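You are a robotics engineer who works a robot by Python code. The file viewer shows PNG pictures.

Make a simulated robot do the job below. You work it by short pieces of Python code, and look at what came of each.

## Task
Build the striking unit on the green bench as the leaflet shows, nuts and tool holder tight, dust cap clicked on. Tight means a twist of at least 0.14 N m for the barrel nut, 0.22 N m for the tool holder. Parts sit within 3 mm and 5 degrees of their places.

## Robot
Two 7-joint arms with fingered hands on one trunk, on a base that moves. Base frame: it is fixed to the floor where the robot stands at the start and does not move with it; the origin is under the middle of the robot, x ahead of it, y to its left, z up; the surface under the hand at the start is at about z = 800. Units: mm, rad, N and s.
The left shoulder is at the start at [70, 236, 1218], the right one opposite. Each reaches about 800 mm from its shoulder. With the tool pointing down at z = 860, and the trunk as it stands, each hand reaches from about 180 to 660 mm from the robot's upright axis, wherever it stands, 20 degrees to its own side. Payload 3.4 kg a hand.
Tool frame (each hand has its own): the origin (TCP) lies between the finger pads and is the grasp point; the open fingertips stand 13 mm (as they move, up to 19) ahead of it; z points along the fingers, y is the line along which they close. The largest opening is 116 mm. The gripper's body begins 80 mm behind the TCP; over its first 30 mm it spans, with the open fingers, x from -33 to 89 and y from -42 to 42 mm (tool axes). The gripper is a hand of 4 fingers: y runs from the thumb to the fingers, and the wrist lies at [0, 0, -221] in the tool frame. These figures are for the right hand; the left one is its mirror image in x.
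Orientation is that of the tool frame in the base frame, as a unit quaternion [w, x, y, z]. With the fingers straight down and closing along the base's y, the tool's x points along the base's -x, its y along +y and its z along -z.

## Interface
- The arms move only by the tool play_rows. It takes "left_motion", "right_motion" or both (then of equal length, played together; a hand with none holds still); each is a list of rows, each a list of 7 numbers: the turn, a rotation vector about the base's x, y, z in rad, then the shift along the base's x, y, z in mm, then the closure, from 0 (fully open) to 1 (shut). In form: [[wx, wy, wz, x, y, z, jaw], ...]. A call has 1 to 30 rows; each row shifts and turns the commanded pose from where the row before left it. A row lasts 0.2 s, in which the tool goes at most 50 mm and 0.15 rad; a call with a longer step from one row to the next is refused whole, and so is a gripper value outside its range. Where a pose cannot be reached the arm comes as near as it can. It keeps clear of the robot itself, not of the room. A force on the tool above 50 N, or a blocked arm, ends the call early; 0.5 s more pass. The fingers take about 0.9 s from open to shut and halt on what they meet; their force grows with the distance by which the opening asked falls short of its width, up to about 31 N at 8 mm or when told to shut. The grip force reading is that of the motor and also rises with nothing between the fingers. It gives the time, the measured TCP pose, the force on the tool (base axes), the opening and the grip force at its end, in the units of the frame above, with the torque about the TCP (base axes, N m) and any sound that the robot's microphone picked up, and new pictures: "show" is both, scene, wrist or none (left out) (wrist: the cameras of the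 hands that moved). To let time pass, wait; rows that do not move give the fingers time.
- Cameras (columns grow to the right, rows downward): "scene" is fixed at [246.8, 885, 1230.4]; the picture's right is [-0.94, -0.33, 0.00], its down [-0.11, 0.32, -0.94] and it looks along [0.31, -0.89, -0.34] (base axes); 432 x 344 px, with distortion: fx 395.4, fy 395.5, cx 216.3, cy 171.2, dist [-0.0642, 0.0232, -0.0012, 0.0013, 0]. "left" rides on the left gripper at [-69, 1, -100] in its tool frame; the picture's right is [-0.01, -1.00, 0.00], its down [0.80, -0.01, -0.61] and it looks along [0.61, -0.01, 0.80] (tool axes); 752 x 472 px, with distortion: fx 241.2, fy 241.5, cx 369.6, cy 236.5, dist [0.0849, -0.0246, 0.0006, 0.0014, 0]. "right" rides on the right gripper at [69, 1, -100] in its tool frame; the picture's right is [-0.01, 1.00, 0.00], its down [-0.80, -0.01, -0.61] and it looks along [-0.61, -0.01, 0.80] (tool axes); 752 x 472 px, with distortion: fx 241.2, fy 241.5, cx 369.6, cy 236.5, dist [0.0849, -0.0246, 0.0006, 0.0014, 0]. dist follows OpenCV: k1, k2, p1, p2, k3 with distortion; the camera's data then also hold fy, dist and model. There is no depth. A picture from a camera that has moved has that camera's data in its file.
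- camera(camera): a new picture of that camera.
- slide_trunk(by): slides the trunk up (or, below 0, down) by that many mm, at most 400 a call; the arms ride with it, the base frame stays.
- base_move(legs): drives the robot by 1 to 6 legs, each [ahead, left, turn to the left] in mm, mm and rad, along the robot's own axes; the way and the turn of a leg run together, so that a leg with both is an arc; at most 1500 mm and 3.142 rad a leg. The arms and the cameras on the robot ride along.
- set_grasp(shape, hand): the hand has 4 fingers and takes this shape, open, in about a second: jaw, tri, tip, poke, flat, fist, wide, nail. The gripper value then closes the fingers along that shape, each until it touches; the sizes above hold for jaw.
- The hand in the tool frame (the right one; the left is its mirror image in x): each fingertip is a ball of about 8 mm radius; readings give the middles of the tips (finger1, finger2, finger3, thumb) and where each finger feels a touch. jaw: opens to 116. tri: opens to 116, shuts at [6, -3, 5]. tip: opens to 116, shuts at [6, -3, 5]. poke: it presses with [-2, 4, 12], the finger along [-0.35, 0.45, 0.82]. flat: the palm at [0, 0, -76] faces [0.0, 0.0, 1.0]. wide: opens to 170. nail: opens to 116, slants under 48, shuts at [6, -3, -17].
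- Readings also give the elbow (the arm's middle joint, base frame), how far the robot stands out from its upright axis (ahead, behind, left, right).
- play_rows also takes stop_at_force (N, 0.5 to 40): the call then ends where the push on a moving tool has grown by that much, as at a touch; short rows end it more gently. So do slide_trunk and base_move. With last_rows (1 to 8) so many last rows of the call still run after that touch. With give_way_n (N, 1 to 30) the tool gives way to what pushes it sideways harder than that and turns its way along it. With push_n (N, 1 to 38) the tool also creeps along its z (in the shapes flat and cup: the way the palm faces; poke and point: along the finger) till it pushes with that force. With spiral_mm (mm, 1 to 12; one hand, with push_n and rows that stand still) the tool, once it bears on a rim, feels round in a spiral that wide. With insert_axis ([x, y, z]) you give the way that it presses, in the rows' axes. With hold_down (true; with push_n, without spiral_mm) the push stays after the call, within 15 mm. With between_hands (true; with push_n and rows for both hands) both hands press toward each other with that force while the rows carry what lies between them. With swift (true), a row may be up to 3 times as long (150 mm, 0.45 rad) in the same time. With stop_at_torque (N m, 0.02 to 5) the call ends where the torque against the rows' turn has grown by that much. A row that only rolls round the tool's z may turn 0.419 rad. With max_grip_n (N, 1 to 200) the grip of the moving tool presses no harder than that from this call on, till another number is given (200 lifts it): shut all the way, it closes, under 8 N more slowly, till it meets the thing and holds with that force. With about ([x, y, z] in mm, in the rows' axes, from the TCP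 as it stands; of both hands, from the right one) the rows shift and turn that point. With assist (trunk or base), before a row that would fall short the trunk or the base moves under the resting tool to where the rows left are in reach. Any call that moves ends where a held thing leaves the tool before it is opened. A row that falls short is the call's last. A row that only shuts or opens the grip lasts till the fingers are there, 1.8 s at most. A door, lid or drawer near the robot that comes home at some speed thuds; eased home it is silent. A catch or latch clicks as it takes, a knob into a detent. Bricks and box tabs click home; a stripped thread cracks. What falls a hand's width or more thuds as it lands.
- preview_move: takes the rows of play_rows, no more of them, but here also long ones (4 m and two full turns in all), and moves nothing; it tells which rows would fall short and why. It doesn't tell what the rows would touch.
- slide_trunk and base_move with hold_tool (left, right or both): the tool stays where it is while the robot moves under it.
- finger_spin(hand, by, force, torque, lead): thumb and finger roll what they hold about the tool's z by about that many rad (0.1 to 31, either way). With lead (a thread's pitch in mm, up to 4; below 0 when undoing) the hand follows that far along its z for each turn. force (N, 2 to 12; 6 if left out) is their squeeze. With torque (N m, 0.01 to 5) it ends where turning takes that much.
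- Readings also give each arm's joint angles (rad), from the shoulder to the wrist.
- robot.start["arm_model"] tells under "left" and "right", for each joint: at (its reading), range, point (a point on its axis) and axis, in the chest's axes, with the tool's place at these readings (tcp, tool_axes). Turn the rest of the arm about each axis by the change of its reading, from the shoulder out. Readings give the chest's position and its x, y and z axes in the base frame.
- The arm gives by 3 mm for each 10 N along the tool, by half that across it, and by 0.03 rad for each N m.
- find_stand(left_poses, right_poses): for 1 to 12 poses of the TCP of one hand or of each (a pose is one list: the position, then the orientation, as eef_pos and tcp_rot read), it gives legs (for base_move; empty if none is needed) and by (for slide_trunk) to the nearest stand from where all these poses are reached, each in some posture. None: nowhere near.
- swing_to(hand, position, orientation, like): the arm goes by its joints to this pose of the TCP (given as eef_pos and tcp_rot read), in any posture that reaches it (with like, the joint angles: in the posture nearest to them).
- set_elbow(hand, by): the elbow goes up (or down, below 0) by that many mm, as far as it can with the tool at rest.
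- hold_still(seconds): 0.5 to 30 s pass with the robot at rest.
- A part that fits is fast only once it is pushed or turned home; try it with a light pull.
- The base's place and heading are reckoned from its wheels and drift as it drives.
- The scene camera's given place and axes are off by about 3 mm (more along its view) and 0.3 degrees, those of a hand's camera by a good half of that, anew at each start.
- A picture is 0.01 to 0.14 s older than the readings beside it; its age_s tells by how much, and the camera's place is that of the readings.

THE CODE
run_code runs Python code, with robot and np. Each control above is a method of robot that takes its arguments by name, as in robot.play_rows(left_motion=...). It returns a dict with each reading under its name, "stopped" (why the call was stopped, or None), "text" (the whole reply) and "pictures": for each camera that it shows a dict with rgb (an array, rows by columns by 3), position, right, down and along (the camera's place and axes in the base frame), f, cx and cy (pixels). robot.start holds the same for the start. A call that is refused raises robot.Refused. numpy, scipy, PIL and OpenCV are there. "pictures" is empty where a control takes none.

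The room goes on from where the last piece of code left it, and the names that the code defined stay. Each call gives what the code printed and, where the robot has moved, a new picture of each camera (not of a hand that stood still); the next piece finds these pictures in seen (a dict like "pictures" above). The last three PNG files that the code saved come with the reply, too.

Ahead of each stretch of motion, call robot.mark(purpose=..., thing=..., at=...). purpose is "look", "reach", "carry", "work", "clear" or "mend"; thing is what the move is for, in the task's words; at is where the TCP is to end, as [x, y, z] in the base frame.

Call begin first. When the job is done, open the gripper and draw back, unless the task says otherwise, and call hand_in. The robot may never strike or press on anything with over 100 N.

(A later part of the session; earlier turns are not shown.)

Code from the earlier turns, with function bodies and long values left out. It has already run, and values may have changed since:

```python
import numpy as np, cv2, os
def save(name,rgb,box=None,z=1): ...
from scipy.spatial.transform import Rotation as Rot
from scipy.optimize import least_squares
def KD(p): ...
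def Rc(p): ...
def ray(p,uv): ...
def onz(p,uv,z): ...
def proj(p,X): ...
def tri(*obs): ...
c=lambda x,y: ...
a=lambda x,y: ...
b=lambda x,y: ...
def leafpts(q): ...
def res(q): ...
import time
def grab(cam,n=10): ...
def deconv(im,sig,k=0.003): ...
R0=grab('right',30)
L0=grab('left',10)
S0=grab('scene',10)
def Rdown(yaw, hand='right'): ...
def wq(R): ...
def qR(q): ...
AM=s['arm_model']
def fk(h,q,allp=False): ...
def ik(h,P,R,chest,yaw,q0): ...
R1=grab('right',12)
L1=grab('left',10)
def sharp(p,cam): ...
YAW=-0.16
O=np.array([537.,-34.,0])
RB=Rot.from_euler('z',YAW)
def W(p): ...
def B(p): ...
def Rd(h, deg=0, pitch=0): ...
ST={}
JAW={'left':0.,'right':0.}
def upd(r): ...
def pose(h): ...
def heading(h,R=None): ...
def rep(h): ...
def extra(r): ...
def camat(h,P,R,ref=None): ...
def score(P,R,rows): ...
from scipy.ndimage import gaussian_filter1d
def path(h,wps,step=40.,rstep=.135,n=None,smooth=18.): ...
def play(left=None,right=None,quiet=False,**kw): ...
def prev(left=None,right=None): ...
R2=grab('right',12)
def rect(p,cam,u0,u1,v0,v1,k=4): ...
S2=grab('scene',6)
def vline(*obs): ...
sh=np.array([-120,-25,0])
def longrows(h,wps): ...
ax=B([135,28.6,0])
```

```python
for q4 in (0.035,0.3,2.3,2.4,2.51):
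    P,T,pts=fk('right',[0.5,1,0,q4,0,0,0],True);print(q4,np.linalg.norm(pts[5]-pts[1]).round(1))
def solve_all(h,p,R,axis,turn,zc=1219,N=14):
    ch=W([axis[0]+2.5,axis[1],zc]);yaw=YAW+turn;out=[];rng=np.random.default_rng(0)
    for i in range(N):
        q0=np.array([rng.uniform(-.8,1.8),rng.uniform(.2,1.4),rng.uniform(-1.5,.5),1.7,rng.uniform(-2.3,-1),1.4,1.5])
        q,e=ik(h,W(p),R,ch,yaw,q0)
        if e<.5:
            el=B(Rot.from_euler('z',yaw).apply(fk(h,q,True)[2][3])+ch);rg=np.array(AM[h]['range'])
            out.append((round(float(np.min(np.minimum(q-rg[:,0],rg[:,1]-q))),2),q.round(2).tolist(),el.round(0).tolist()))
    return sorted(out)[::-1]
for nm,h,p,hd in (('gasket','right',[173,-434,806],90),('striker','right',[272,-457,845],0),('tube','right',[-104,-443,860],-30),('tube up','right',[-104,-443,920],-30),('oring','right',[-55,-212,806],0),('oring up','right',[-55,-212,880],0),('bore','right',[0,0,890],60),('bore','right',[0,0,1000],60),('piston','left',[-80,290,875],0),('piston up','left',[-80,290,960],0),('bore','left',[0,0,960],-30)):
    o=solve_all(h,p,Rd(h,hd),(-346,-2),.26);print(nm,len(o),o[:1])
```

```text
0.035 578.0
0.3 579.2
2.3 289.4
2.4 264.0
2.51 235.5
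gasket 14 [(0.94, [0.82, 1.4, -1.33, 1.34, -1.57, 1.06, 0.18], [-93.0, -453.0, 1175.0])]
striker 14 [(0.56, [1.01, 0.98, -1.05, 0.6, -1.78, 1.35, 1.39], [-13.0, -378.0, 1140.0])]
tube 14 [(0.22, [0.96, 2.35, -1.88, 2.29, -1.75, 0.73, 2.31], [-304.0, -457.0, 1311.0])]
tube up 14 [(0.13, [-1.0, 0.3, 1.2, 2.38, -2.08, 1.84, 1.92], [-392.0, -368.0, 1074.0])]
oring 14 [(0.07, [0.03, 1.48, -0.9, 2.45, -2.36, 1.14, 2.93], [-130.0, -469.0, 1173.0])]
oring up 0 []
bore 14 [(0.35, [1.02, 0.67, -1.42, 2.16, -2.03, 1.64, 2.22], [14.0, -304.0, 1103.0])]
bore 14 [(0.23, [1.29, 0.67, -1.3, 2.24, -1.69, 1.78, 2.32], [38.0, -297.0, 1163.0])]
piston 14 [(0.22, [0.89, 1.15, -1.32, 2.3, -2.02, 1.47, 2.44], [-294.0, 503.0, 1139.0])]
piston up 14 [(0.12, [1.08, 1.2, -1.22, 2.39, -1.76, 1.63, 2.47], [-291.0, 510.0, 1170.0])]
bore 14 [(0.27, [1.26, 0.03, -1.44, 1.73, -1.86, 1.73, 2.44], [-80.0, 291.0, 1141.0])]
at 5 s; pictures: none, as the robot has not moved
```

```python
def simswing(h,q0,q1,axis,turn=0,zc=1219,n=11):
    ch=W([axis[0]+2.5,axis[1],zc]);Cz=Rot.from_euler('z',YAW+turn)
    for t in np.linspace(0,1,n):
        q=np.array(q0)*(1-t)+np.array(q1)*t;P,T,pts=fk(h,q,True)
        print('%.1f'%t,'tcp',B(Cz.apply(P)+ch).round(0),'z',Rot.from_euler('z',turn).apply(T[:,2]).round(2),'elbow',B(Cz.apply(pts[3])+ch).round(0),'wrist',B(Cz.apply(pts[5])+ch).round(0))
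AX=(-400,28)
q0=ST['right_joint angles']
o=solve_all('right',[110,-430,960],Rd('right',60),AX,0,N=20)
for x in o[::3]: print(x)
simswing('right',q0,o[0][1],AX)
```

```text
(0.41, [1.18, 1.12, -1.14, 1.3, -1.75, 1.6, 0.66], [-195.0, -443.0, 1177.0])
(0.35, [1.06, 1.09, -0.96, 1.3, -1.83, 1.66, 0.65], [-194.0, -440.0, 1163.0])
(0.34, [1.04, 1.08, -0.92, 1.3, -1.85, 1.67, 0.64], [-194.0, -439.0, 1159.0])
(0.23, [0.87, 1.0, -0.62, 1.3, -2.01, 1.77, 0.6], [-191.0, -428.0, 1133.0])
(0.19, [0.82, 0.96, -0.52, 1.3, -2.08, 1.81, 0.58], [-189.0, -423.0, 1122.0])
(0.17, [0.79, 0.92, -0.45, 1.3, -2.13, 1.84, 0.57], [-187.0, -418.0, 1115.0])
(0.15, [0.77, 0.9, -0.41, 1.3, -2.17, 1.86, 0.55], [-186.0, -415.0, 1110.0])
0.0 tcp [ 159.  -87. 1129.] z [ 0.4   0.   -0.92] elbow [-105. -336. 1313.] wrist [  71.  -88. 1332.]
0.1 tcp [ 185. -221. 1168.] z [ 0.45 -0.22 -0.87] elbow [-147. -371. 1343.] wrist [  85. -174. 1360.]
0.2 tcp [ 172. -352. 1203.] z [ 0.42 -0.37 -0.83] elbow [-194. -403. 1357.] wrist [  79. -271. 1387.]
0.3 tcp [ 132. -465. 1215.] z [ 0.35 -0.44 -0.83] elbow [-240. -431. 1351.] wrist [  54. -367. 1398.]
0.4 tcp [  81. -547. 1196.] z [ 0.27 -0.43 -0.86] elbow [-278. -454. 1330.] wrist [  21. -452. 1387.]
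0.5 tcp [  38. -594. 1149.] z [ 0.2  -0.35 -0.91] elbow [-303. -470. 1295.] wrist [  -6. -515. 1351.]
0.6 tcp [  16. -604. 1087.] z [ 0.15 -0.24 -0.96] elbow [-310. -480. 1256.] wrist [ -17. -551. 1300.]
0.7 tcp [  19. -582. 1027.] z [ 0.11 -0.11 -0.99] elbow [-299. -481. 1217.] wrist [  -5. -557. 1246.]
0.8 tcp [  42. -537.  982.] z [ 0.07 -0.01 -1.  ] elbow [-273. -475. 1188.] wrist [  26. -534. 1203.]
0.9 tcp [  75. -481.  959.] z [ 0.03  0.03 -1.  ] elbow [-235. -462. 1174.] wrist [  68. -488. 1180.]
1.0 tcp [ 111. -427.  959.] z [ 0.  0. -1.] elbow [-194. -442. 1177.] wrist [ 111. -428. 1180.]
at 5 s; pictures: none, as the robot has not moved
```

```python
robot.mark(purpose='reach',thing='gasket',at=W([10,-340,1030]).tolist())
r=upd(robot.base_move(legs=[[7,30,0]]));extra(r);print(B(ST['robot x, y, heading'][:2]+[0]),ST['robot x, y, heading'][2]);rep('right')
rows=path('right',[(W([10,-340,1030]),Rd('right',20,12))]);t=prev(right=rows)
if 'every row' in t:
    r=play(right=rows)
```

```text
[-401.89   30.46    0.  ] -0.158
right B [ 163.29  -88.52 1127.3 ] head -0.2 z [0.399, -0.0, -0.917] w 115.9 g 0.1 F [-1.17 -0.29  0.1 ] T [0.015, 0.033, 0.0] 
   q [-1.159, 2.555, 1.398, 1.651, -1.583, 1.396, 2.637] elbow [-104.7 -337.9 1314.1] t 7.0 stop: None
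PREVIEW every row is in reach
right fingertips at the last pose, as now bent (base frame): [[463.0, -307.0, 1022.0], [499.0, -300.0, 1030.0], [524.0, -430.0, 1030.0], [488.0, -437.0, 1022.0]]
right B [  10.41 -337.55 1031.5 ] head 20.1 z [0.195, 0.073, -0.978] w 115.9 g 0.0 F [ 0.2   0.64 -0.5 ] T [-0.03, -0.005, 0.01] 
   q [-0.703, 1.52, 0.819, 2.136, -1.58, 1.482, 1.749] elbow [-310.06 -478.92 1210.8 ] t 10.3 stop: None
  > right joints allow a turn about the tool's z of: [1.222, -4.712]
at 10 s; pictures: scene, right, left
```

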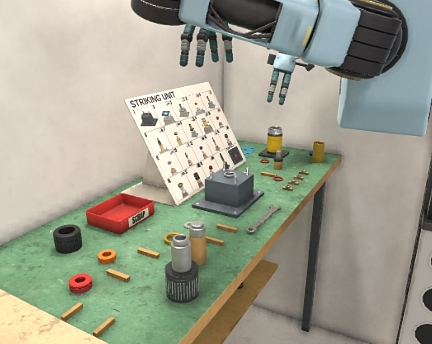

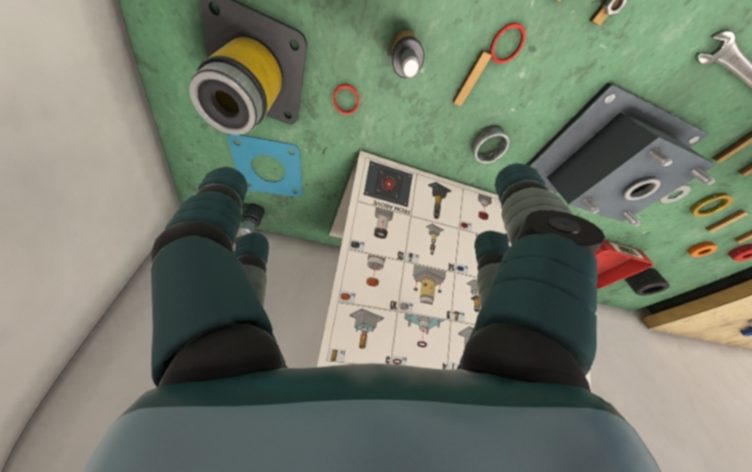

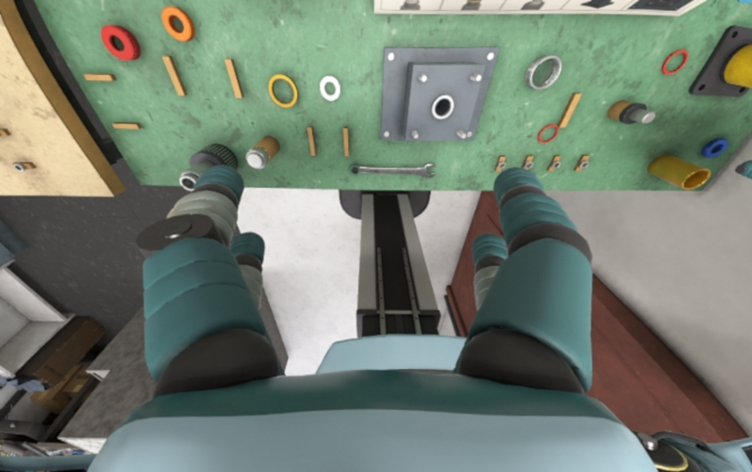

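```python
VIEWS=[]
def look(h,n=6,name=None):
    p=grab(h,n);p['hand']=h;p['name']=name or f'{h}{len(VIEWS)}'
    if h!='scene':
        p['tcp'],p['R']=pose(h);p['q']=list(ST[h+'_joint angles']);p['tips']=np.array(ST[h+'_fingertips']);p['w']=ST[h+'_width'];p['stand']=tuple(ST['robot x, y, heading']);p['chest']=np.array(ST['chest position']);p['chax']=np.array(ST['chest axes'])
    VIEWS.append(p);return p
R3=look('right',10);L3=look('left',8)
for p in (R3,L3):
    print(p['R'].inv().apply(np.array(p['position'])-p['tcp']),(p['R'].inv().as_matrix()@Rc(p)).T.round(4).tolist())
    P,T=fk(p['hand'],p['q']);print('fk',p['chax'].T@P+p['chest']-p['tcp'],Rot.from_matrix(p['chax'].T@T@p['R'].as_matrix().T).as_rotvec()*1000)
print([robot.camera(camera='right')['pictures']['right']['position'] for i in range(3)],ST['right_eef_pos'])
g=sharp(R3,'right');save('a.png',g,(170,0,560,240),4)
save('b.png',rect(R3,'right',200,410,0,140,7))
```

```text
[  68.36    0.36 -100.01] [[-0.0077, 1.0, 0.0003], [-0.795, -0.006, -0.6066], [-0.6066, -0.0049, 0.795]]
fk [-3.55  1.13  1.06] [-2.   -1.63  1.34]
[ -69.43    2.44 -101.91] [[-0.0105, -0.9999, -0.0002], [0.7958, -0.0083, -0.6056], [0.6055, -0.0065, 0.7958]]
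fk [-2.4   2.12  1.97] [-0.59 -2.4   2.35]
[array([ 407.4, -385.4, 1115.1]), array([ 407.4, -385.4, 1115.1]), array([ 407.4, -385.4, 1115.1])] [493.5, -368.9, 1031.5]
at 10 s; pictures: a.png, b.png
```

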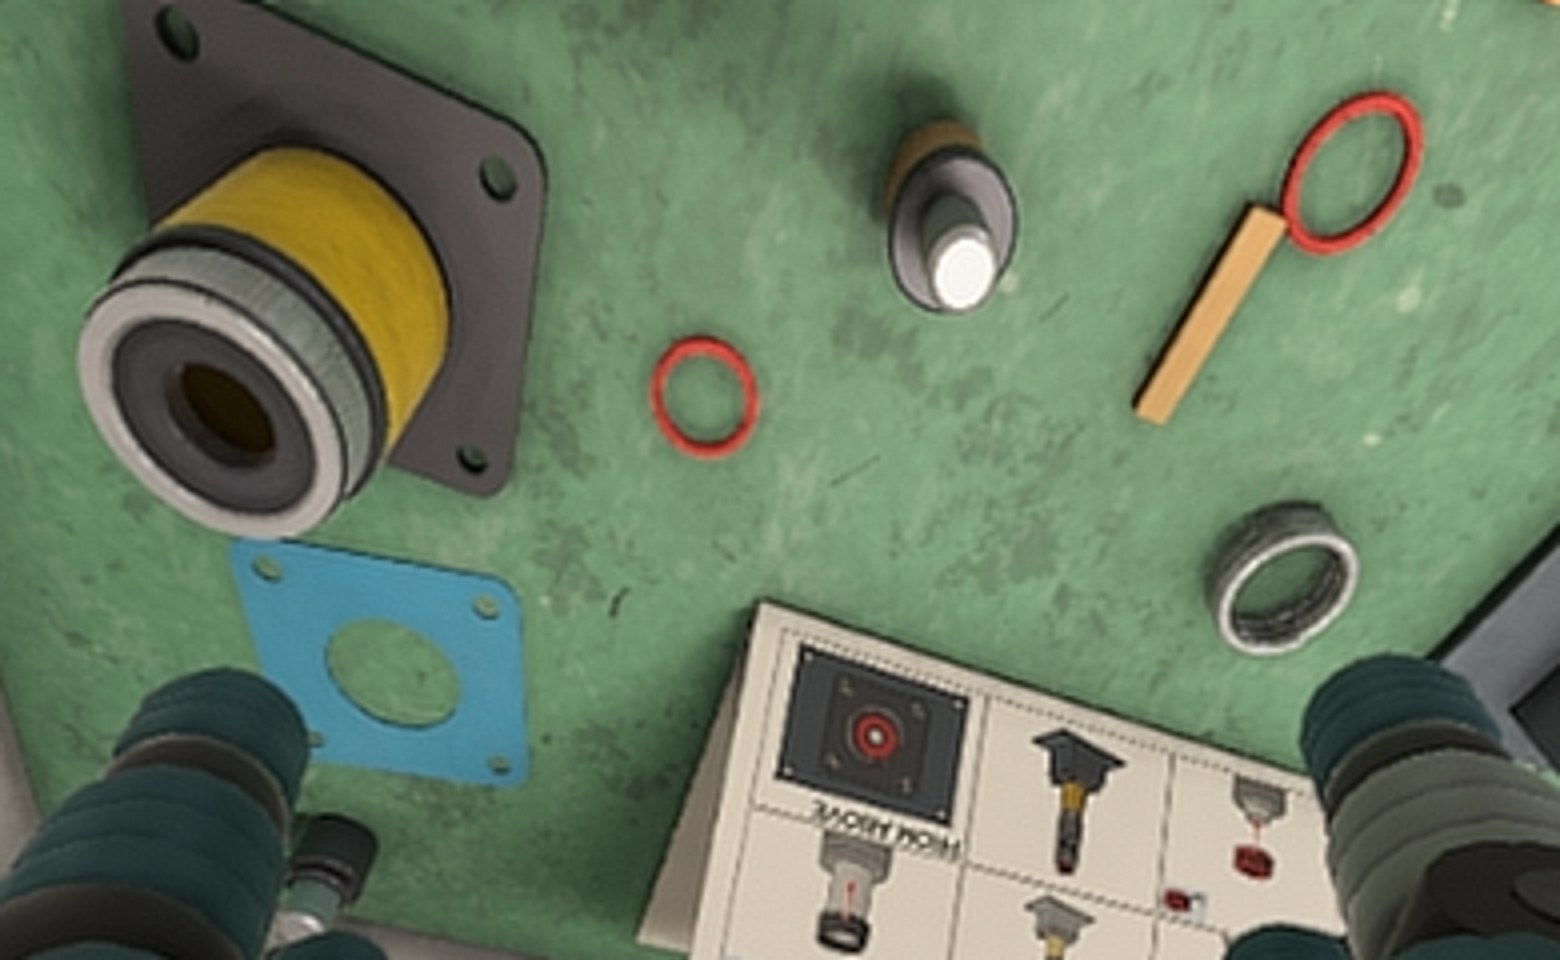

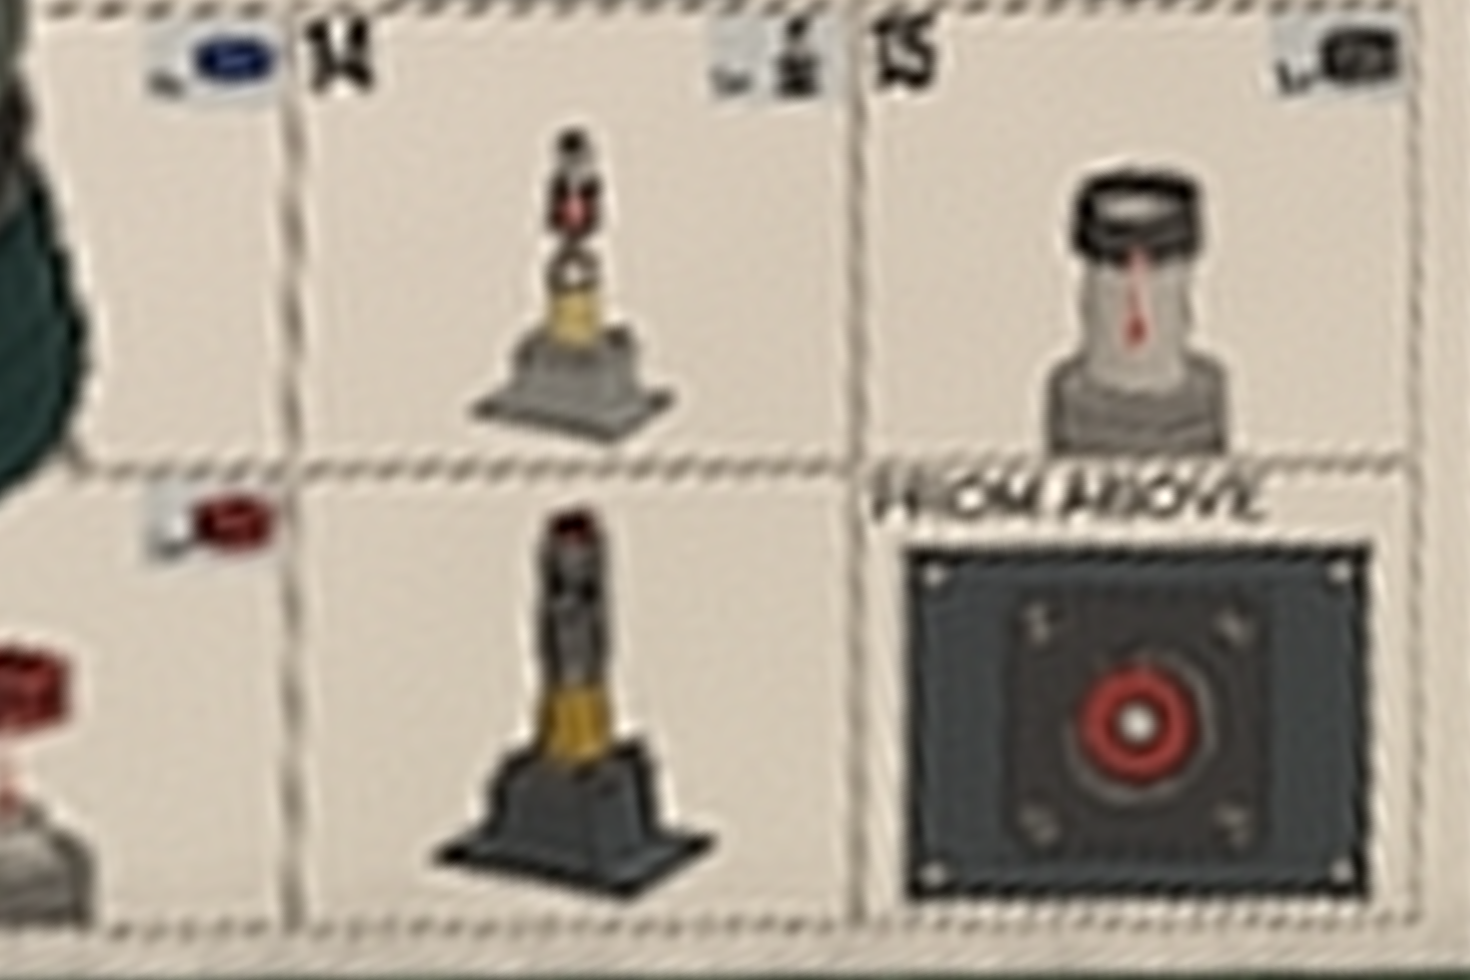

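```python
from scipy.ndimage import gaussian_filter
Z0=803.0;RES=0.6;U0,U1,V0,V1=-165,330,-570,570
_uu,_vv=np.meshgrid(np.arange(U0,U1,RES),np.arange(V0,V1,RES),indexing='ij')
def setpose(p,pos,M): p['position']=np.array(pos,float);p['right'],p['down'],p['along']=M[:,0],M[:,1],M[:,2]
def keepgiven(p):
    if 'gpos' not in p: p['gpos']=np.array(p['position'],float);p['gM']=Rc(p)
def ortho(p):
    X=W(np.stack([_uu,_vv,np.full_like(_uu,Z0)],-1).reshape(-1,3));c_=(X-p['position'])@Rc(p)
    ok=(c_[:,2]>30)&(np.hypot(c_[:,0],c_[:,1])<1.75*c_[:,2])
    uv=proj(p,X).astype(np.float32);uv[~ok]=-10;uv=uv.reshape(_uu.shape+(2,))
    rgb=p['rgb'].astype(np.float32);r_,g_,b_=[rgb[...,k] for k in range(3)]
    m=((g_>r_*1.10)&(g_>b_*1.10)&(r_>b_*0.80)&(r_<b_*1.3)&(g_>55)).astype(np.uint8)
    m=cv2.morphologyEx(m,cv2.MORPH_CLOSE,np.ones((4,4),np.uint8));m=cv2.erode(m,np.ones((7,7),np.uint8));m[:2]=0;m[-2:]=0;m[:,:2]=0;m[:,-2:]=0
    I=cv2.remap(np.log(sharp(p,p['hand']).mean(2)+5).astype(np.float32),uv[...,0],uv[...,1],cv2.INTER_CUBIC);M=cv2.remap(m,uv[...,0],uv[...,1],cv2.INTER_NEAREST).astype(np.float32)
    gb=lambda A,s_:cv2.GaussianBlur(A,(0,0),s_/RES)
    H=(gb(I*M,.9)/(gb(M,.9)+1e-6)-gb(I*M,5)/(gb(M,5)+1e-6))*M
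    p['o']=H.astype(np.float32);p['om']=M.astype(np.uint8);p['opose']=(np.array(p['position']),Rc(p))
def _asat(p):
    q={k:p[k] for k in('f','fy','cx','cy','dist')};setpose(q,*p['opose']);return q
def match(p,q,search=3.,half=16,stepmm=20,thr=.6):
    h=int(half/RES);s_=int(search/RES)+2;out=[];both=cv2.blur((p['om']&q['om']).astype(np.float32),(2*h+1,2*h+1));st=int(stepmm/RES)
    for i in range(h+s_,both.shape[0]-h-s_,st):
        for j in range(h+s_,both.shape[1]-h-s_,st):
            if both[i,j]<.7: continue
            T=p['o'][i-h:i+h+1,j-h:j+h+1];I=q['o'][i-h-s_:i+h+s_+1,j-h-s_:j+h+s_+1]
            C=cv2.matchTemplate(I,T,cv2.TM_CCORR_NORMED);a_,b_=np.unravel_index(C.argmax(),C.shape)
            if C[a_,b_]<thr or a_ in(0,2*s_) or b_ in(0,2*s_): continue
            N=C[a_-1:a_+2,b_-1:b_+2].astype(float);g=np.array([N[2,1]-N[0,1],N[1,2]-N[1,0]])/2
            Hs=np.array([[N[2,1]-2*N[1,1]+N[0,1],(N[2,2]+N[0,0]-N[0,2]-N[2,0])/4],[0,N[1,2]-2*N[1,1]+N[1,0]]]);Hs[1,0]=Hs[0,1]
            if np.linalg.det(Hs)<=1e-7: continue
            d=-np.linalg.solve(Hs,g)
            if np.abs(d).max()>1: continue
            out.append([U0+i*RES,V0+j*RES,U0+(i+a_-s_+d[0])*RES,V0+(j+b_-s_+d[1])*RES])
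    if len(out)<4: return None
    o=np.array(out);z=np.full(len(o),Z0);A=_asat(p);Bq=_asat(q);Xa=W(np.c_[o[:,:2],z]);Xb=W(np.c_[o[:,2:],z])
    da=(Xa-A['position'])@Rc(A);db=(Xb-Bq['position'])@Rc(Bq)
    sig=0.08+0.0005*np.maximum(np.linalg.norm(da,axis=1),np.linalg.norm(db,axis=1))
    return da,db,sig
for p,h,nm,st in((R0,'right','R0',0),(L0,'left','L0',0),(R1,'right','R1',1),(L1,'left','L1',1),(R2,'right','R2',1),(S0,'scene','S0',-1)):
    p['hand']=h;p['name']=nm;p['sid']=st
R3['sid']=L3['sid']=2;R3['name']='R3';L3['name']='L3';SID=2
REF=[R0,L0,R1,L1,R2,R3,L3]
for p in REF: keepgiven(p);ortho(p)
def hit(pos,M,d):
    w=d@M.T;return pos[:2]+w[:,:2]*((Z0-pos[2])/w[:,2])[:,None]
def pairs(V,**k):
    out=[]
    for i in range(len(V)):
        for j in range(i+1,len(V)):
            m=match(V[i],V[j],**k)
            if m is not None: out.append((i,j,m))
    return out
t=time.time();PR=pairs(REF,search=14,thr=.6);print(time.time()-t)
for i,j,(da,db,sg) in PR:
    e=hit(REF[j]['position'],Rc(REF[j]),db)-hit(REF[i]['position'],Rc(REF[i]),da);print(REF[i]['name'],REF[j]['name'],len(da),np.median(e,0),np.std(e,0))
save('a.png',np.clip(128+900*np.vstack([R1['o'],L1['o']]),0,255),None,.8)
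```

```text
12.071839332580566
R0 L0 142 [5.76 4.84] [0.39 0.6 ]
R0 R1 257 [-0.41 -1.58] [1.39 0.42]
R0 L1 202 [6.3  0.35] [1.36 0.96]
R0 R3 128 [ 0.12 -4.42] [0.91 1.29]
R0 L3 198 [6.2  2.75] [1.5  0.97]
L0 R1 147 [-6.3  -6.31] [0.85 0.32]
L0 L1 138 [ 0.23 -4.39] [0.74 0.22]
L0 R3 57 [-5.61 -9.14] [0.62 0.67]
L0 L3 132 [ 0.22 -2.12] [0.84 0.51]
R1 L1 245 [6.61 1.97] [0.29 0.46]
R1 R2 9 [ 2.19 -0.45] [0.15 0.1 ]
R1 R3 187 [ 0.16 -2.9 ] [0.82 1.48]
R1 L3 247 [6.65 4.12] [0.39 0.55]
L1 R3 116 [-6.15 -4.36] [0.53 1.16]
L1 L3 344 [0.03 1.93] [0.27 0.43]
R2 R3 8 [-2.38 -2.93] [0.54 0.54]
R3 L3 114 [6.03 6.43] [0.68 1.11]
at 10 s; pictures: a.png
```

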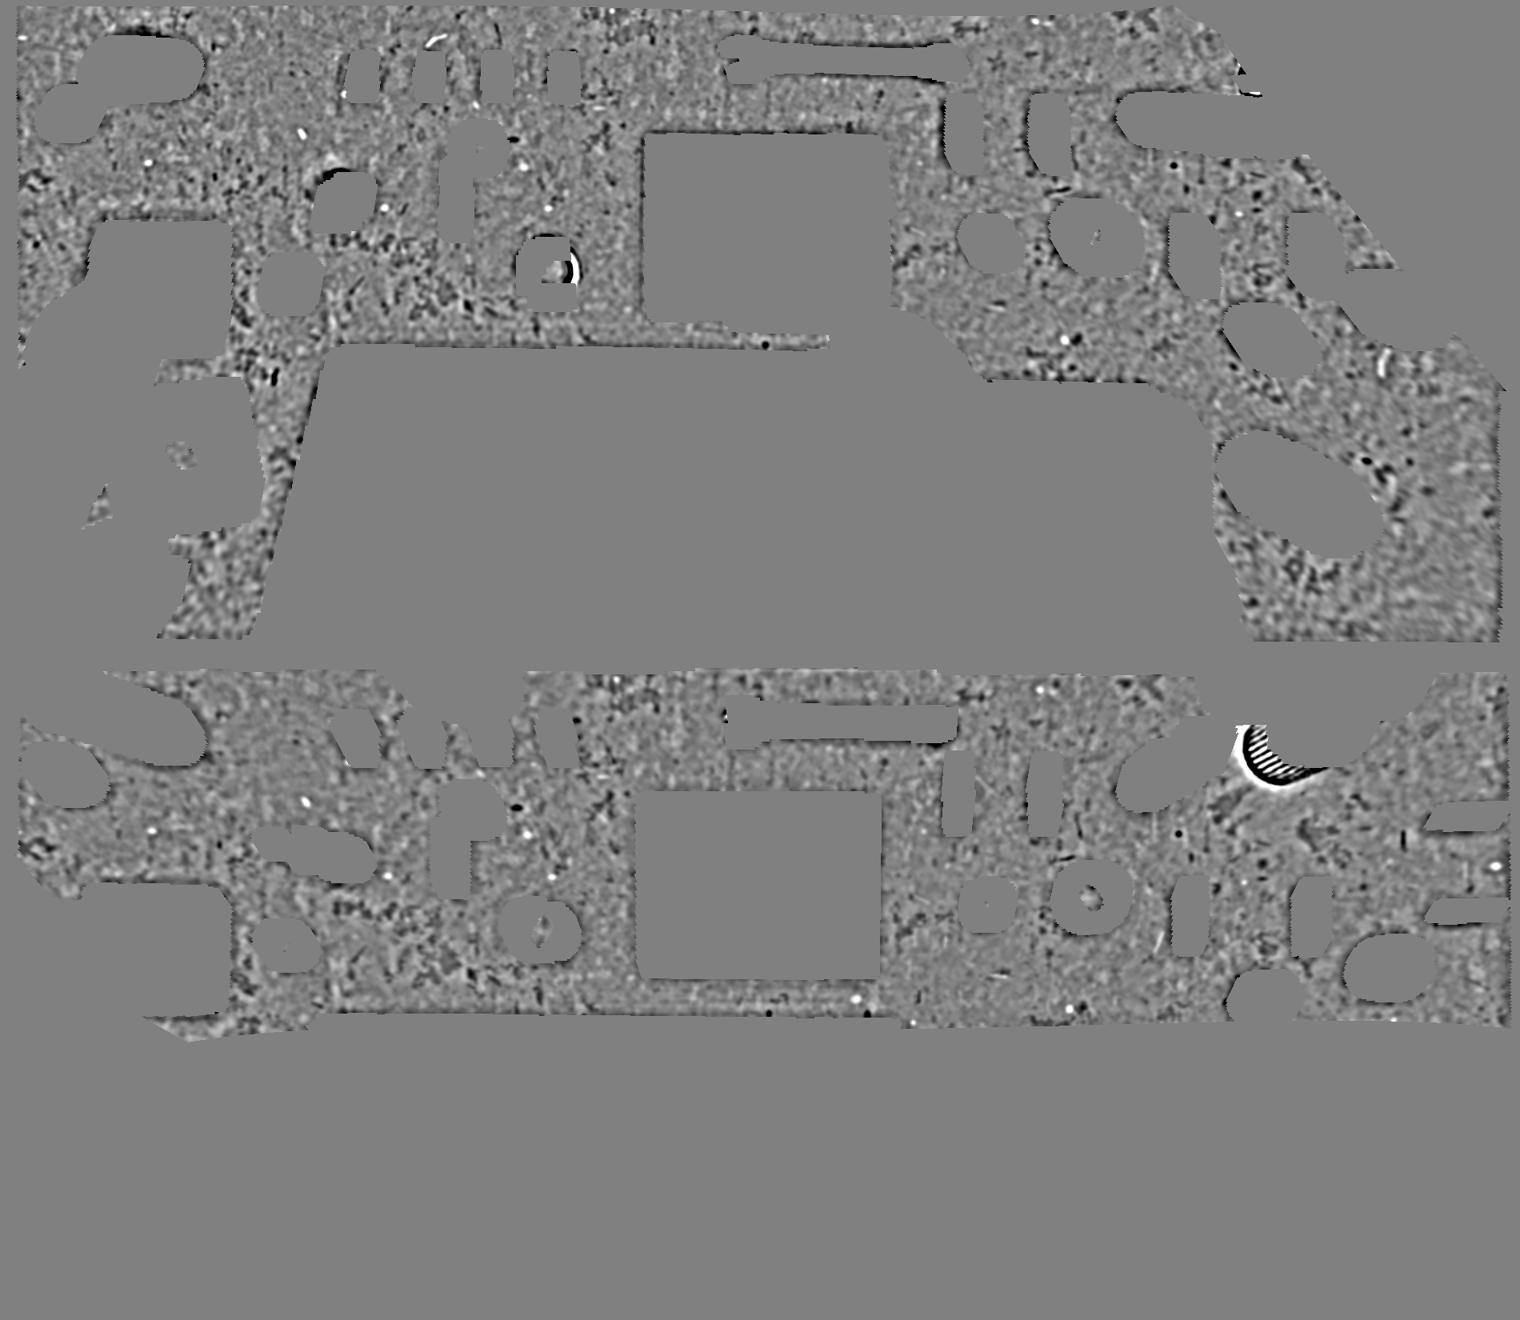

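```python
from scipy.sparse import lil_matrix
HE={'right':np.zeros(6),'left':np.zeros(6)};STD={};DZ=0.;GAUGE=2
def predict(p,he=None,sd=None,dz=None):
    he=HE[p['hand']] if he is None else he;sd=STD.get(p['sid'],np.zeros(3)) if sd is None else sd;dz=DZ if dz is None else dz
    pos=p['gpos']+p['gM']@he[:3];M=p['gM']@Rot.from_rotvec(he[3:]/1000).as_matrix()
    Rz=Rot.from_euler('z',sd[2]/1000).as_matrix()
    return Rz@(pos-O)+O+np.r_[sd[:2],dz],Rz@M
def bundle(V,PR,verbose=True):
    global DZ
    n=len(V);sids=sorted({p['sid'] for p in V}-{GAUGE});P0=[(np.array(p['position']),Rc(p)) for p in V]
    x0=np.r_[np.zeros(6*n),HE['right'],HE['left'],DZ,np.concatenate([STD.get(k,np.zeros(3)) for k in sids]) if sids else []]
    def un(x):
        Ms=Rot.from_rotvec(x[:6*n].reshape(n,6)[:,3:]/1000).as_matrix()
        return [(P0[i][0]+x[6*i:6*i+3],Ms[i]@P0[i][1]) for i in range(n)],{'right':x[6*n:6*n+6],'left':x[6*n+6:6*n+12]},x[6*n+12],{k:x[6*n+13+3*m:6*n+16+3*m] for m,k in enumerate(sids)}
    def f(x,parts=False):
        Ps,he,dz,sd=un(x);r1=[];r2=[]
        for i,j,(da,db,sg) in PR:
            e=(hit(*Ps[i],da)-hit(*Ps[j],db))/sg[:,None];r1.append((e/np.sqrt(np.sqrt(1+(e**2).sum(1)/2.))[:,None]).ravel())
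        for p,(pos,M) in zip(V,Ps):
            pp,MM=predict(p,he[p['hand']],sd.get(p['sid'],np.zeros(3)),dz);r2.append(np.r_[(pos-pp),Rot.from_matrix(M@MM.T).as_rotvec()*1000])
        if parts: return r1,r2
        return np.r_[np.concatenate(r1),(np.array(r2)/np.array([.8,.8,.8,1.8,1.8,1.8])).ravel(),he['right']/[2,2,2,4,4,4],he['left']/[2,2,2,4,4,4],dz/10,x[6*n+13:]/10]
    m=len(f(x0));Sp=lil_matrix((m,len(x0)),dtype=int);k=0
    for i,j,(da,db,sg) in PR: Sp[k:k+2*len(da),6*i:6*i+6]=1;Sp[k:k+2*len(da),6*j:6*j+6]=1;k+=2*len(da)
    x=x0.copy()
    for it in range(7):
        r0=f(x);J=np.empty((m,len(x)),np.float64)
        for c_ in range(len(x)):
            d=x.copy();d[c_]+=1e-3;J[:,c_]=(f(d)-r0)/1e-3
        dx=-np.linalg.solve(J.T@J,J.T@r0);x+=dx
        if np.abs(dx).max()<.02: break
    Ps,he,DZ,sd=un(x);HE.update(he);STD.update(sd);r1,r2=f(x,True)
    for p,ps in zip(V,Ps): setpose(p,*ps)
    if verbose:
        print('it',it,'rms',np.sqrt(np.mean(np.concatenate(r1)**2)),'HE',HE,'DZ',DZ,'STD',STD);cv=np.sqrt(np.diag(np.linalg.inv(J.T@J)));print('sigma HE,dz',cv[6*n:6*n+13])
        for p,e in zip(V,r2): print(p['name'],e)
t=time.time();bundle(REF,PR,False)
for p in REF: ortho(p)
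PR=pairs(REF,search=2,thr=.65);bundle(REF,PR);print(time.time()-t)
```

```text
it 6 rms 0.3934894012479503 HE {'right': array([ 1.19,  2.07,  0.1 ,  0.15,  1.31, -0.54]), 'left': array([-1.31, -1.07, -0.11, -5.54,  0.84,  1.27])} DZ 2.084872130571958 STD {0: array([-0.96, -2.67, -3.24]), 1: array([-0.84,  0.65,  0.51])}
sigma HE,dz [1.86 1.67 1.57 1.2  2.06 1.96 1.97 1.92 1.92 1.78 2.83 3.2  2.62]
R0 [-0.04  0.28  0.51  0.38 -0.34  0.33]
L0 [ 0.03 -0.3   0.31  0.33 -0.66 -0.13]
R1 [ 0.45 -0.33  0.13 -0.42  0.06  0.04]
L1 [-0.14  0.6  -0.12  0.09 -0.37 -0.6 ]
R2 [-0.32 -0.26 -0.13  0.1   0.32 -0.12]
R3 [ 0.11  0.51 -0.41  0.17  0.08  0.05]
L3 [ 0.33 -0.11 -0.29 -0.43  2.23  0.63]
13.46005368232727
at 10 s; pictures: none, as the robot has not moved
```

```python
from scipy.ndimage import map_coordinates
def SH(p):
    if 'sh' not in p: p['sh']=sharp(p,p['hand']).astype(np.float32)
    return p['sh']
def top(p,u,v,z,half=40,k=8,grid=10,gain=1.):
    """view from above of the plane z: up = +u, left = +v"""
    a_=np.arange(half,-half,-1/k)-.5/k;vv,uu=np.meshgrid(v+a_,u+a_)
    uv=proj(p,W(np.stack([uu,vv,np.full_like(uu,z)],-1).reshape(-1,3))).reshape(uu.shape+(2,)).astype(np.float32)
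    im=np.ascontiguousarray(np.clip(gain*cv2.remap(SH(p),uv[...,0],uv[...,1],cv2.INTER_CUBIC),0,255).astype(np.uint8))
    if grid:
        for g in np.arange(np.ceil((u-half)/grid)*grid,u+half,grid):
            y=int((u+half-g)*k);cv2.putText(im,'%d'%g,(2,y+4),0,.4,(255,255,0),1)
            for g2 in np.arange(np.ceil((v-half)/grid)*grid,v+half,grid):
                x=int((v+half-g2)*k);cv2.drawMarker(im,(x,y),(255,255,0),0,5,1)
        for g2 in np.arange(np.ceil((v-half)/grid)*grid,v+half,grid): cv2.putText(im,'%d'%g2,(int((v+half-g2)*k)-14,12),0,.4,(255,255,0),1)
    return im
def circ(c_,r,ang): return np.c_[c_[0]+r*np.cos(ang),c_[1]+r*np.sin(ang),np.full(len(ang),c_[2])]
def edges(p,X,Xo,srch,pol=None):
    uv=proj(p,W(X));t=np.gradient(uv,axis=0);n=np.c_[t[:,1],-t[:,0]];n/=np.linalg.norm(n,axis=1)[:,None]+1e-9
    n*=np.sign(((proj(p,W(Xo))-uv)*n).sum(1))[:,None]
    ss=np.arange(-srch-.5,srch+.51,.1);Q=uv[:,None]+ss[None,:,None]*n[:,None];im=SH(p)
    V_=np.stack([map_coordinates(im[...,k],[Q[...,1],Q[...,0]],order=1,mode='nearest') for k in range(3)],-1)
    G=gaussian_filter1d(V_,5,axis=1,order=1,mode='nearest')*10
    G=np.linalg.norm(G,axis=2) if pol is None else G@(np.array(pol,float)/np.linalg.norm(pol))
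    i=G[:,5:-5].argmax(1)+5;g=G[np.arange(len(G)),i];ok=(i>5)&(i<len(ss)-6)&(g>5)&(uv[:,0]>2)&(uv[:,0]<749)&(uv[:,1]>2)&(uv[:,1]<469)
    return uv+ss[i][:,None]*n,n,ok
def fitc(views,c_,r,fixz=False,fixr=False,srch=(3,2,1.2),pol=None,arc=None,N=72,show=True):
    """horizontal circle in the bench frame; pol = colour step going outward; arc=(mid,half) in degrees, mid from the far side of each camera"""
    x=np.r_[c_,r].astype(float);free=[0,1]+([] if fixz else[2])+([] if fixr else[3])
    for sr in srch:
        E=[]
        for p in views:
            if arc is None: ang=np.linspace(0,2*np.pi,N,endpoint=False)
            else:
                d=x[:2]-B(p['position'])[:2];ang=np.arctan2(d[1],d[0])+np.radians(arc[0]+np.linspace(-arc[1],arc[1],N))
            e,n,ok=edges(p,circ(x,x[3],ang),circ(x,x[3]+.5,ang),sr,pol);E.append((p,ang[ok],e[ok],n[ok]))
        def f(y):
            z=x.copy();z[free]=y
            return np.concatenate([((proj(p,W(circ(z,z[3],an)))-e)*n).sum(1) for p,an,e,n in E if len(an)])
        rr=least_squares(f,x[free],loss='cauchy',f_scale=.3);x[free]=rr.x
    if show: print('c',x[:3],'dia %.2f'%(2*x[3]),'n',len(rr.fun),'med %.2f'%np.median(np.abs(rr.fun)))
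    return x
def overlay(p,circs,box=None,z=4,pts=(),gain=1.):
    if box is None:
        U=np.concatenate([proj(p,W(circ(c_,c_[3],np.linspace(0,6.3,20)))) for c_ in circs]);box=(int(max(U[:,0].min()-25,0)),int(max(U[:,1].min()-25,0)),int(min(U[:,0].max()+25,752)),int(min(U[:,1].max()+25,472)))
        z=min(1200/(box[2]-box[0]),1000/(box[3]-box[1]),10)
    im=np.ascontiguousarray(cv2.resize(np.clip(SH(p)*gain,0,255)[box[1]:box[3],box[0]:box[2]],None,fx=z,fy=z,interpolation=cv2.INTER_CUBIC).clip(0,255).astype(np.uint8))
    tf=lambda U:(U-box[:2]+.5)*z-.5
    for c_ in circs:
        for q in tf(proj(p,W(circ(c_,c_[3],np.linspace(0,2*np.pi,int(min(60,max(16,c_[3]*4))),endpoint=False))))): cv2.circle(im,(int(round(q[0])),int(round(q[1]))),1,(255,0,255),-1)
    for X in pts:
        q=tf(proj(p,W(X)));cv2.drawMarker(im,(int(round(q[0])),int(round(q[1]))),(0,255,255),0,12,1)
    print('box',box,'z',round(z,2));return im
save('a.png',np.hstack([top(R3,173,-434,804,60,6),top(R1,173,-434,804,60,6)]))
save('b.png',np.vstack([np.hstack([top(L1,0,0,888,60,5),top(L3,0,0,888,60,5)]),np.hstack([top(R1,0,0,888,60,5),top(R3,0,0,888,60,5)])]))
```

```text
at 10 s; pictures: a.png, b.png
```

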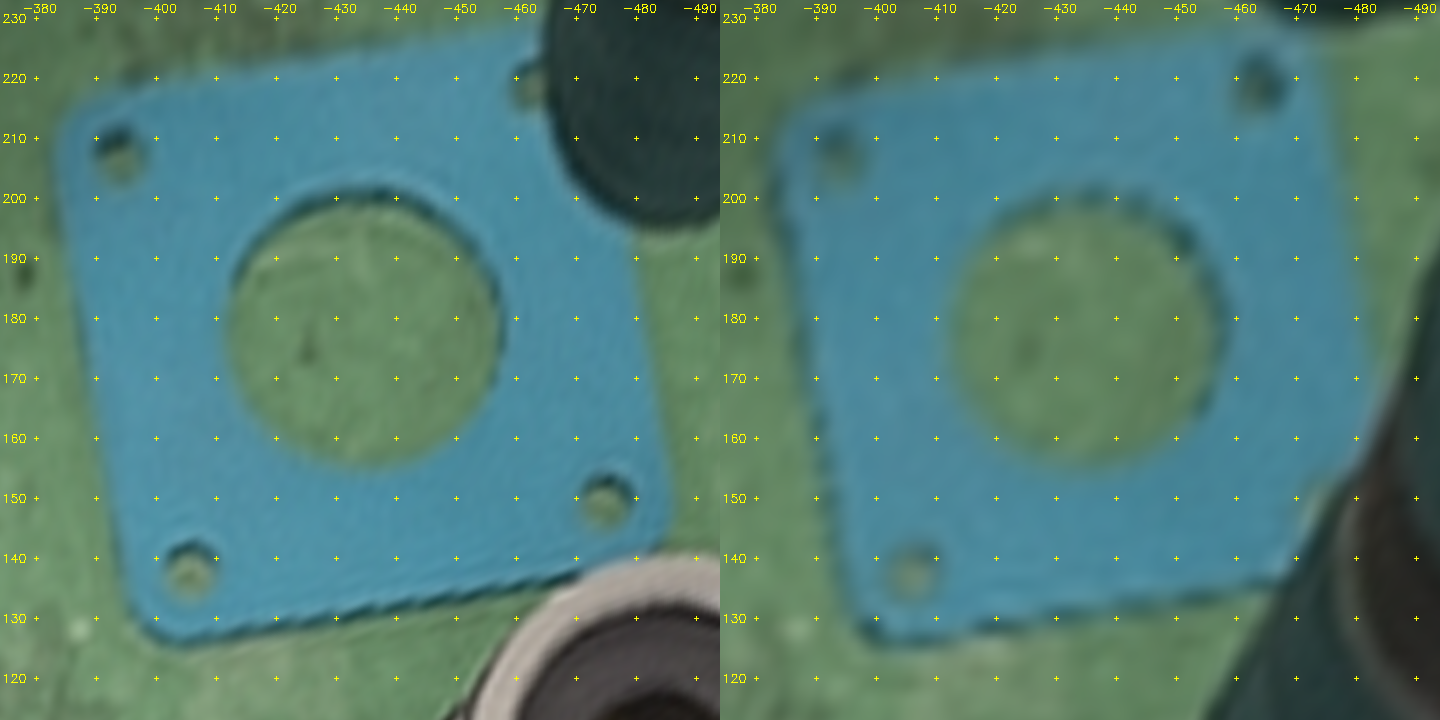

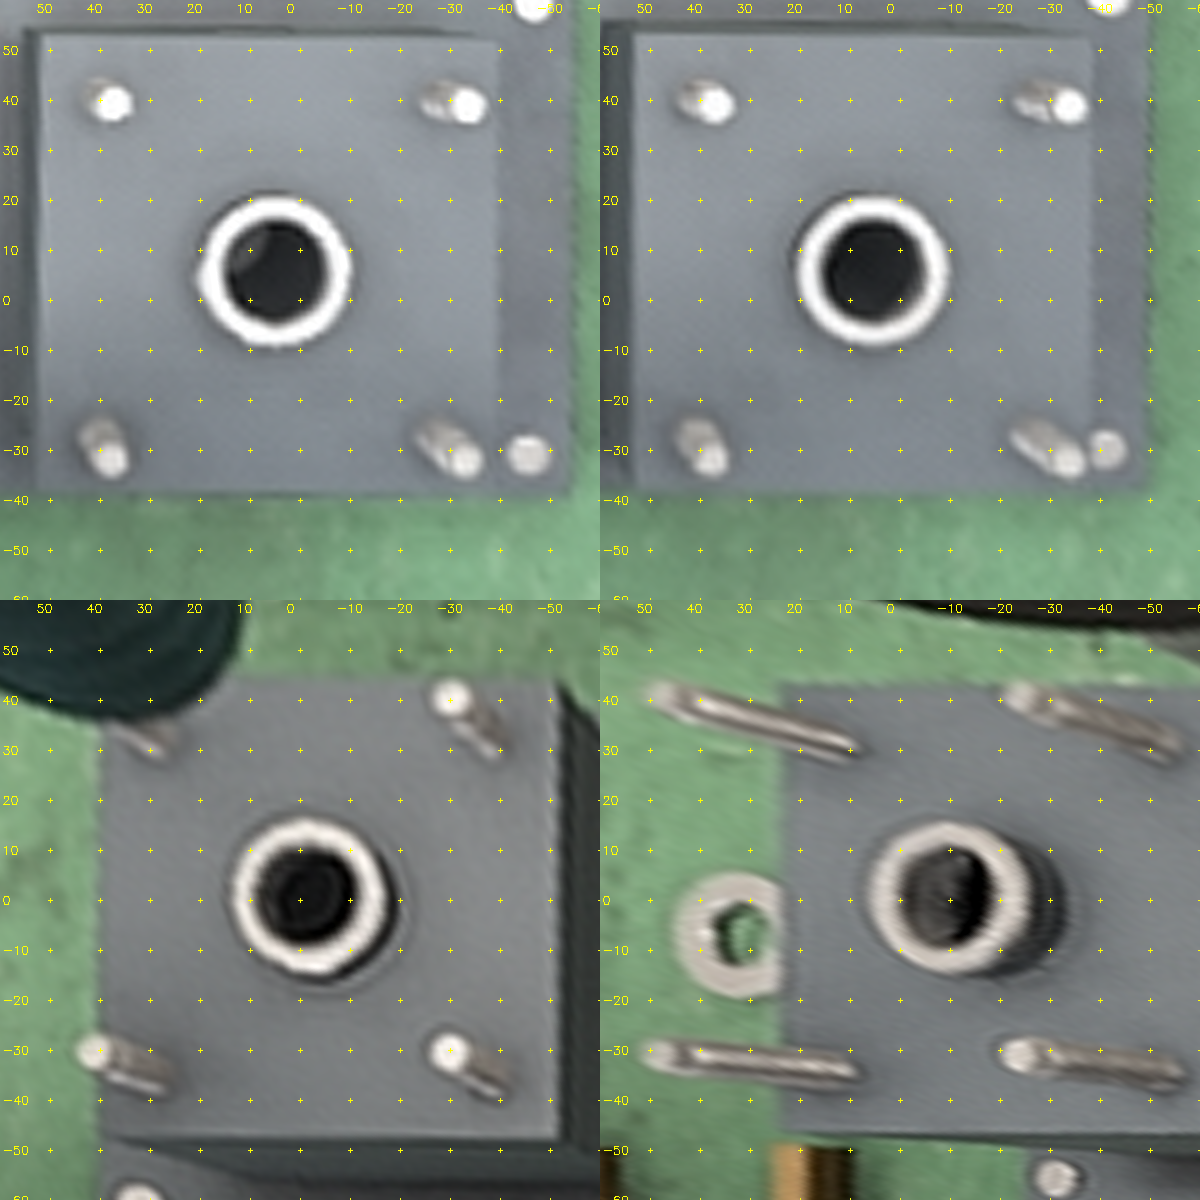

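```python
VV=[L1,L3,R1,R3,R0]
boss=fitc(VV,[4,4,880],15,pol=[-1,-1,-1],srch=(2,1.5,1));bore=fitc(VV,boss[:3],10.5,pol=[1,1,1],srch=(2,1.5,1))
studs=[fitc(V_,[4+a_,4+b_,892],3.3,pol=[-1,-1,-1],srch=(1.5,1),arc=(0,110),N=24,fixr=True) for a_,b_,V_ in((35,35,[L1,L3,R3,R0]),(35,-35,VV),(-35,35,VV),(-35,-35,VV))]
gk=fitc([R3,R1],[178,-435,804.5],23,pol=[-1,0,2],fixz=True)
gh=[fitc([R3],[a_,b_,804.5],4.5,pol=[-1,0,2],fixz=True,srch=(1.5,1),N=24) for a_,b_ in((207.5,-394),(138,-405.5),(149.5,-475))]
save('a.png',overlay(R3,[boss,bore]+studs));save('b.png',overlay(L3,[boss,bore]+studs))
print(B(tri((R3,proj(R3,W([43,23,888]))),(R1,proj(R1,W([45,40,888]))))[0]))
print(B(tri((R3,proj(R3,W([-47,23,888]))),(R1,proj(R1,W([-47,40,888]))),(L1,proj(L1,W([-38,52,888]))))[0]))
```

```text
c [  3.93   3.06 878.75] dia 30.31 n 345 med 0.17
c [  3.95   3.17 879.49] dia 21.41 n 359 med 0.23
c [ 39.28  37.73 892.82] dia 6.60 n 92 med 0.19
c [ 38.98 -32.22 892.55] dia 6.60 n 118 med 0.17
c [-31.02  38.5  892.01] dia 6.60 n 107 med 0.16
c [-31.33 -31.82 892.49] dia 6.60 n 120 med 0.16
c [ 177.8 -434.7  804.5] dia 46.59 n 144 med 0.10
c [ 206.32 -394.18  804.5 ] dia 8.85 n 24 med 0.07
c [ 137.8  -405.93  804.5 ] dia 9.04 n 24 med 0.09
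c [ 149.06 -475.02  804.5 ] dia 8.89 n 24 med 0.08
box (565, 135, 737, 251) z 6.98
box (388, 49, 505, 163) z 8.77
[ 51.11  49.6  872.32]
[-44.    50.89 870.8 ]
at 10 s; pictures: a.png, b.png
```

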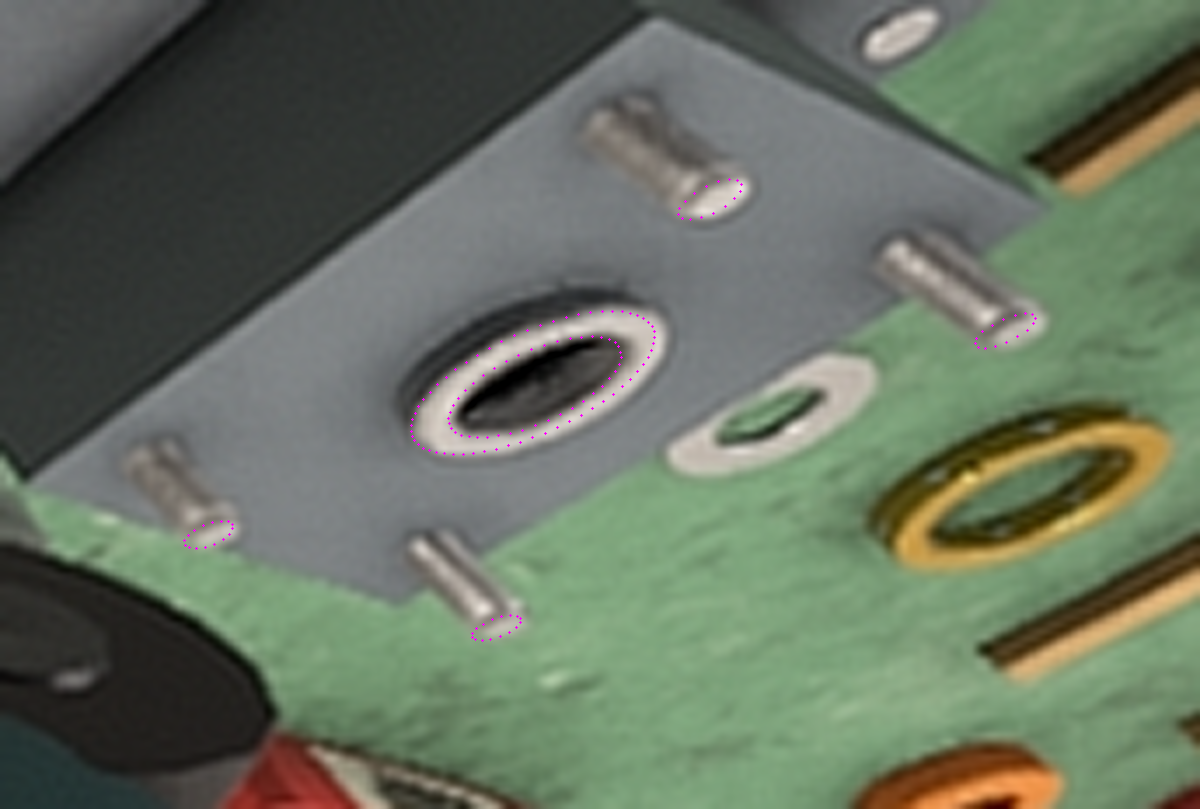

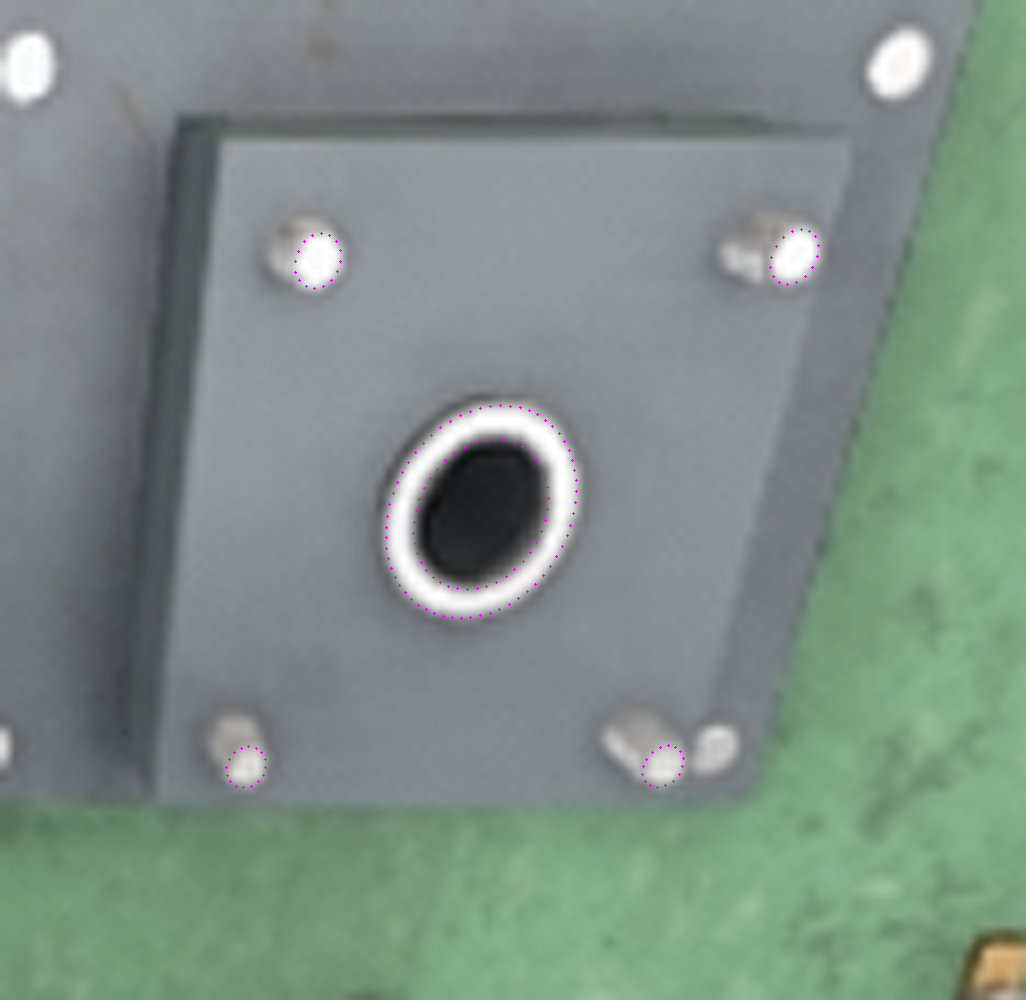

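```python
HC=np.array([3.95,3.1])
def go(h,wps,purpose=None,thing=None,check=True,pk={},**kw):
    """wps in the bench frame (as read): ([u,v,z], R, jaw)"""
    wp=[(W(w[0]),)+tuple(w[1:]) for w in wps];rows=path(h,wp,**pk)
    if check:
        t=robot.preview_move(**{h+'_motion':rows})['text']
        if 'every row' not in t: print('NOT PLAYED',t);return None
    if purpose: robot.mark(purpose=purpose,thing=thing,at=wp[-1][0].tolist())
    return play(**{h:rows},**kw)
r=go('right',[([70,-375,985],Rd('right',20),0.716)],'reach','gasket',pk=dict(n=5))
print(ST['right_fingertips'])
```

```text
right B [  69.26 -377.08  984.  ] head 20.3 z [-0.003, 0.003, -1.0] w 35.5 g 3.2 F [1.1  0.08 0.5 ] T [-0.013, 0.018, 0.01] 
   q [-0.867, 1.979, 0.653, 1.667, -1.323, 1.297, 1.564] elbow [-222.21 -450.86 1283.3 ] t 12.0 stop: None
  > right joints allow a turn about the tool's z of: [1.396, -4.538]
[[19.3, 25.4, -15.9], [-18.3, 25.5, -15.6], [-18.7, -25.5, -15.9], [18.3, -24.5, -17.3]]
at 12 s; pictures: scene, right
```

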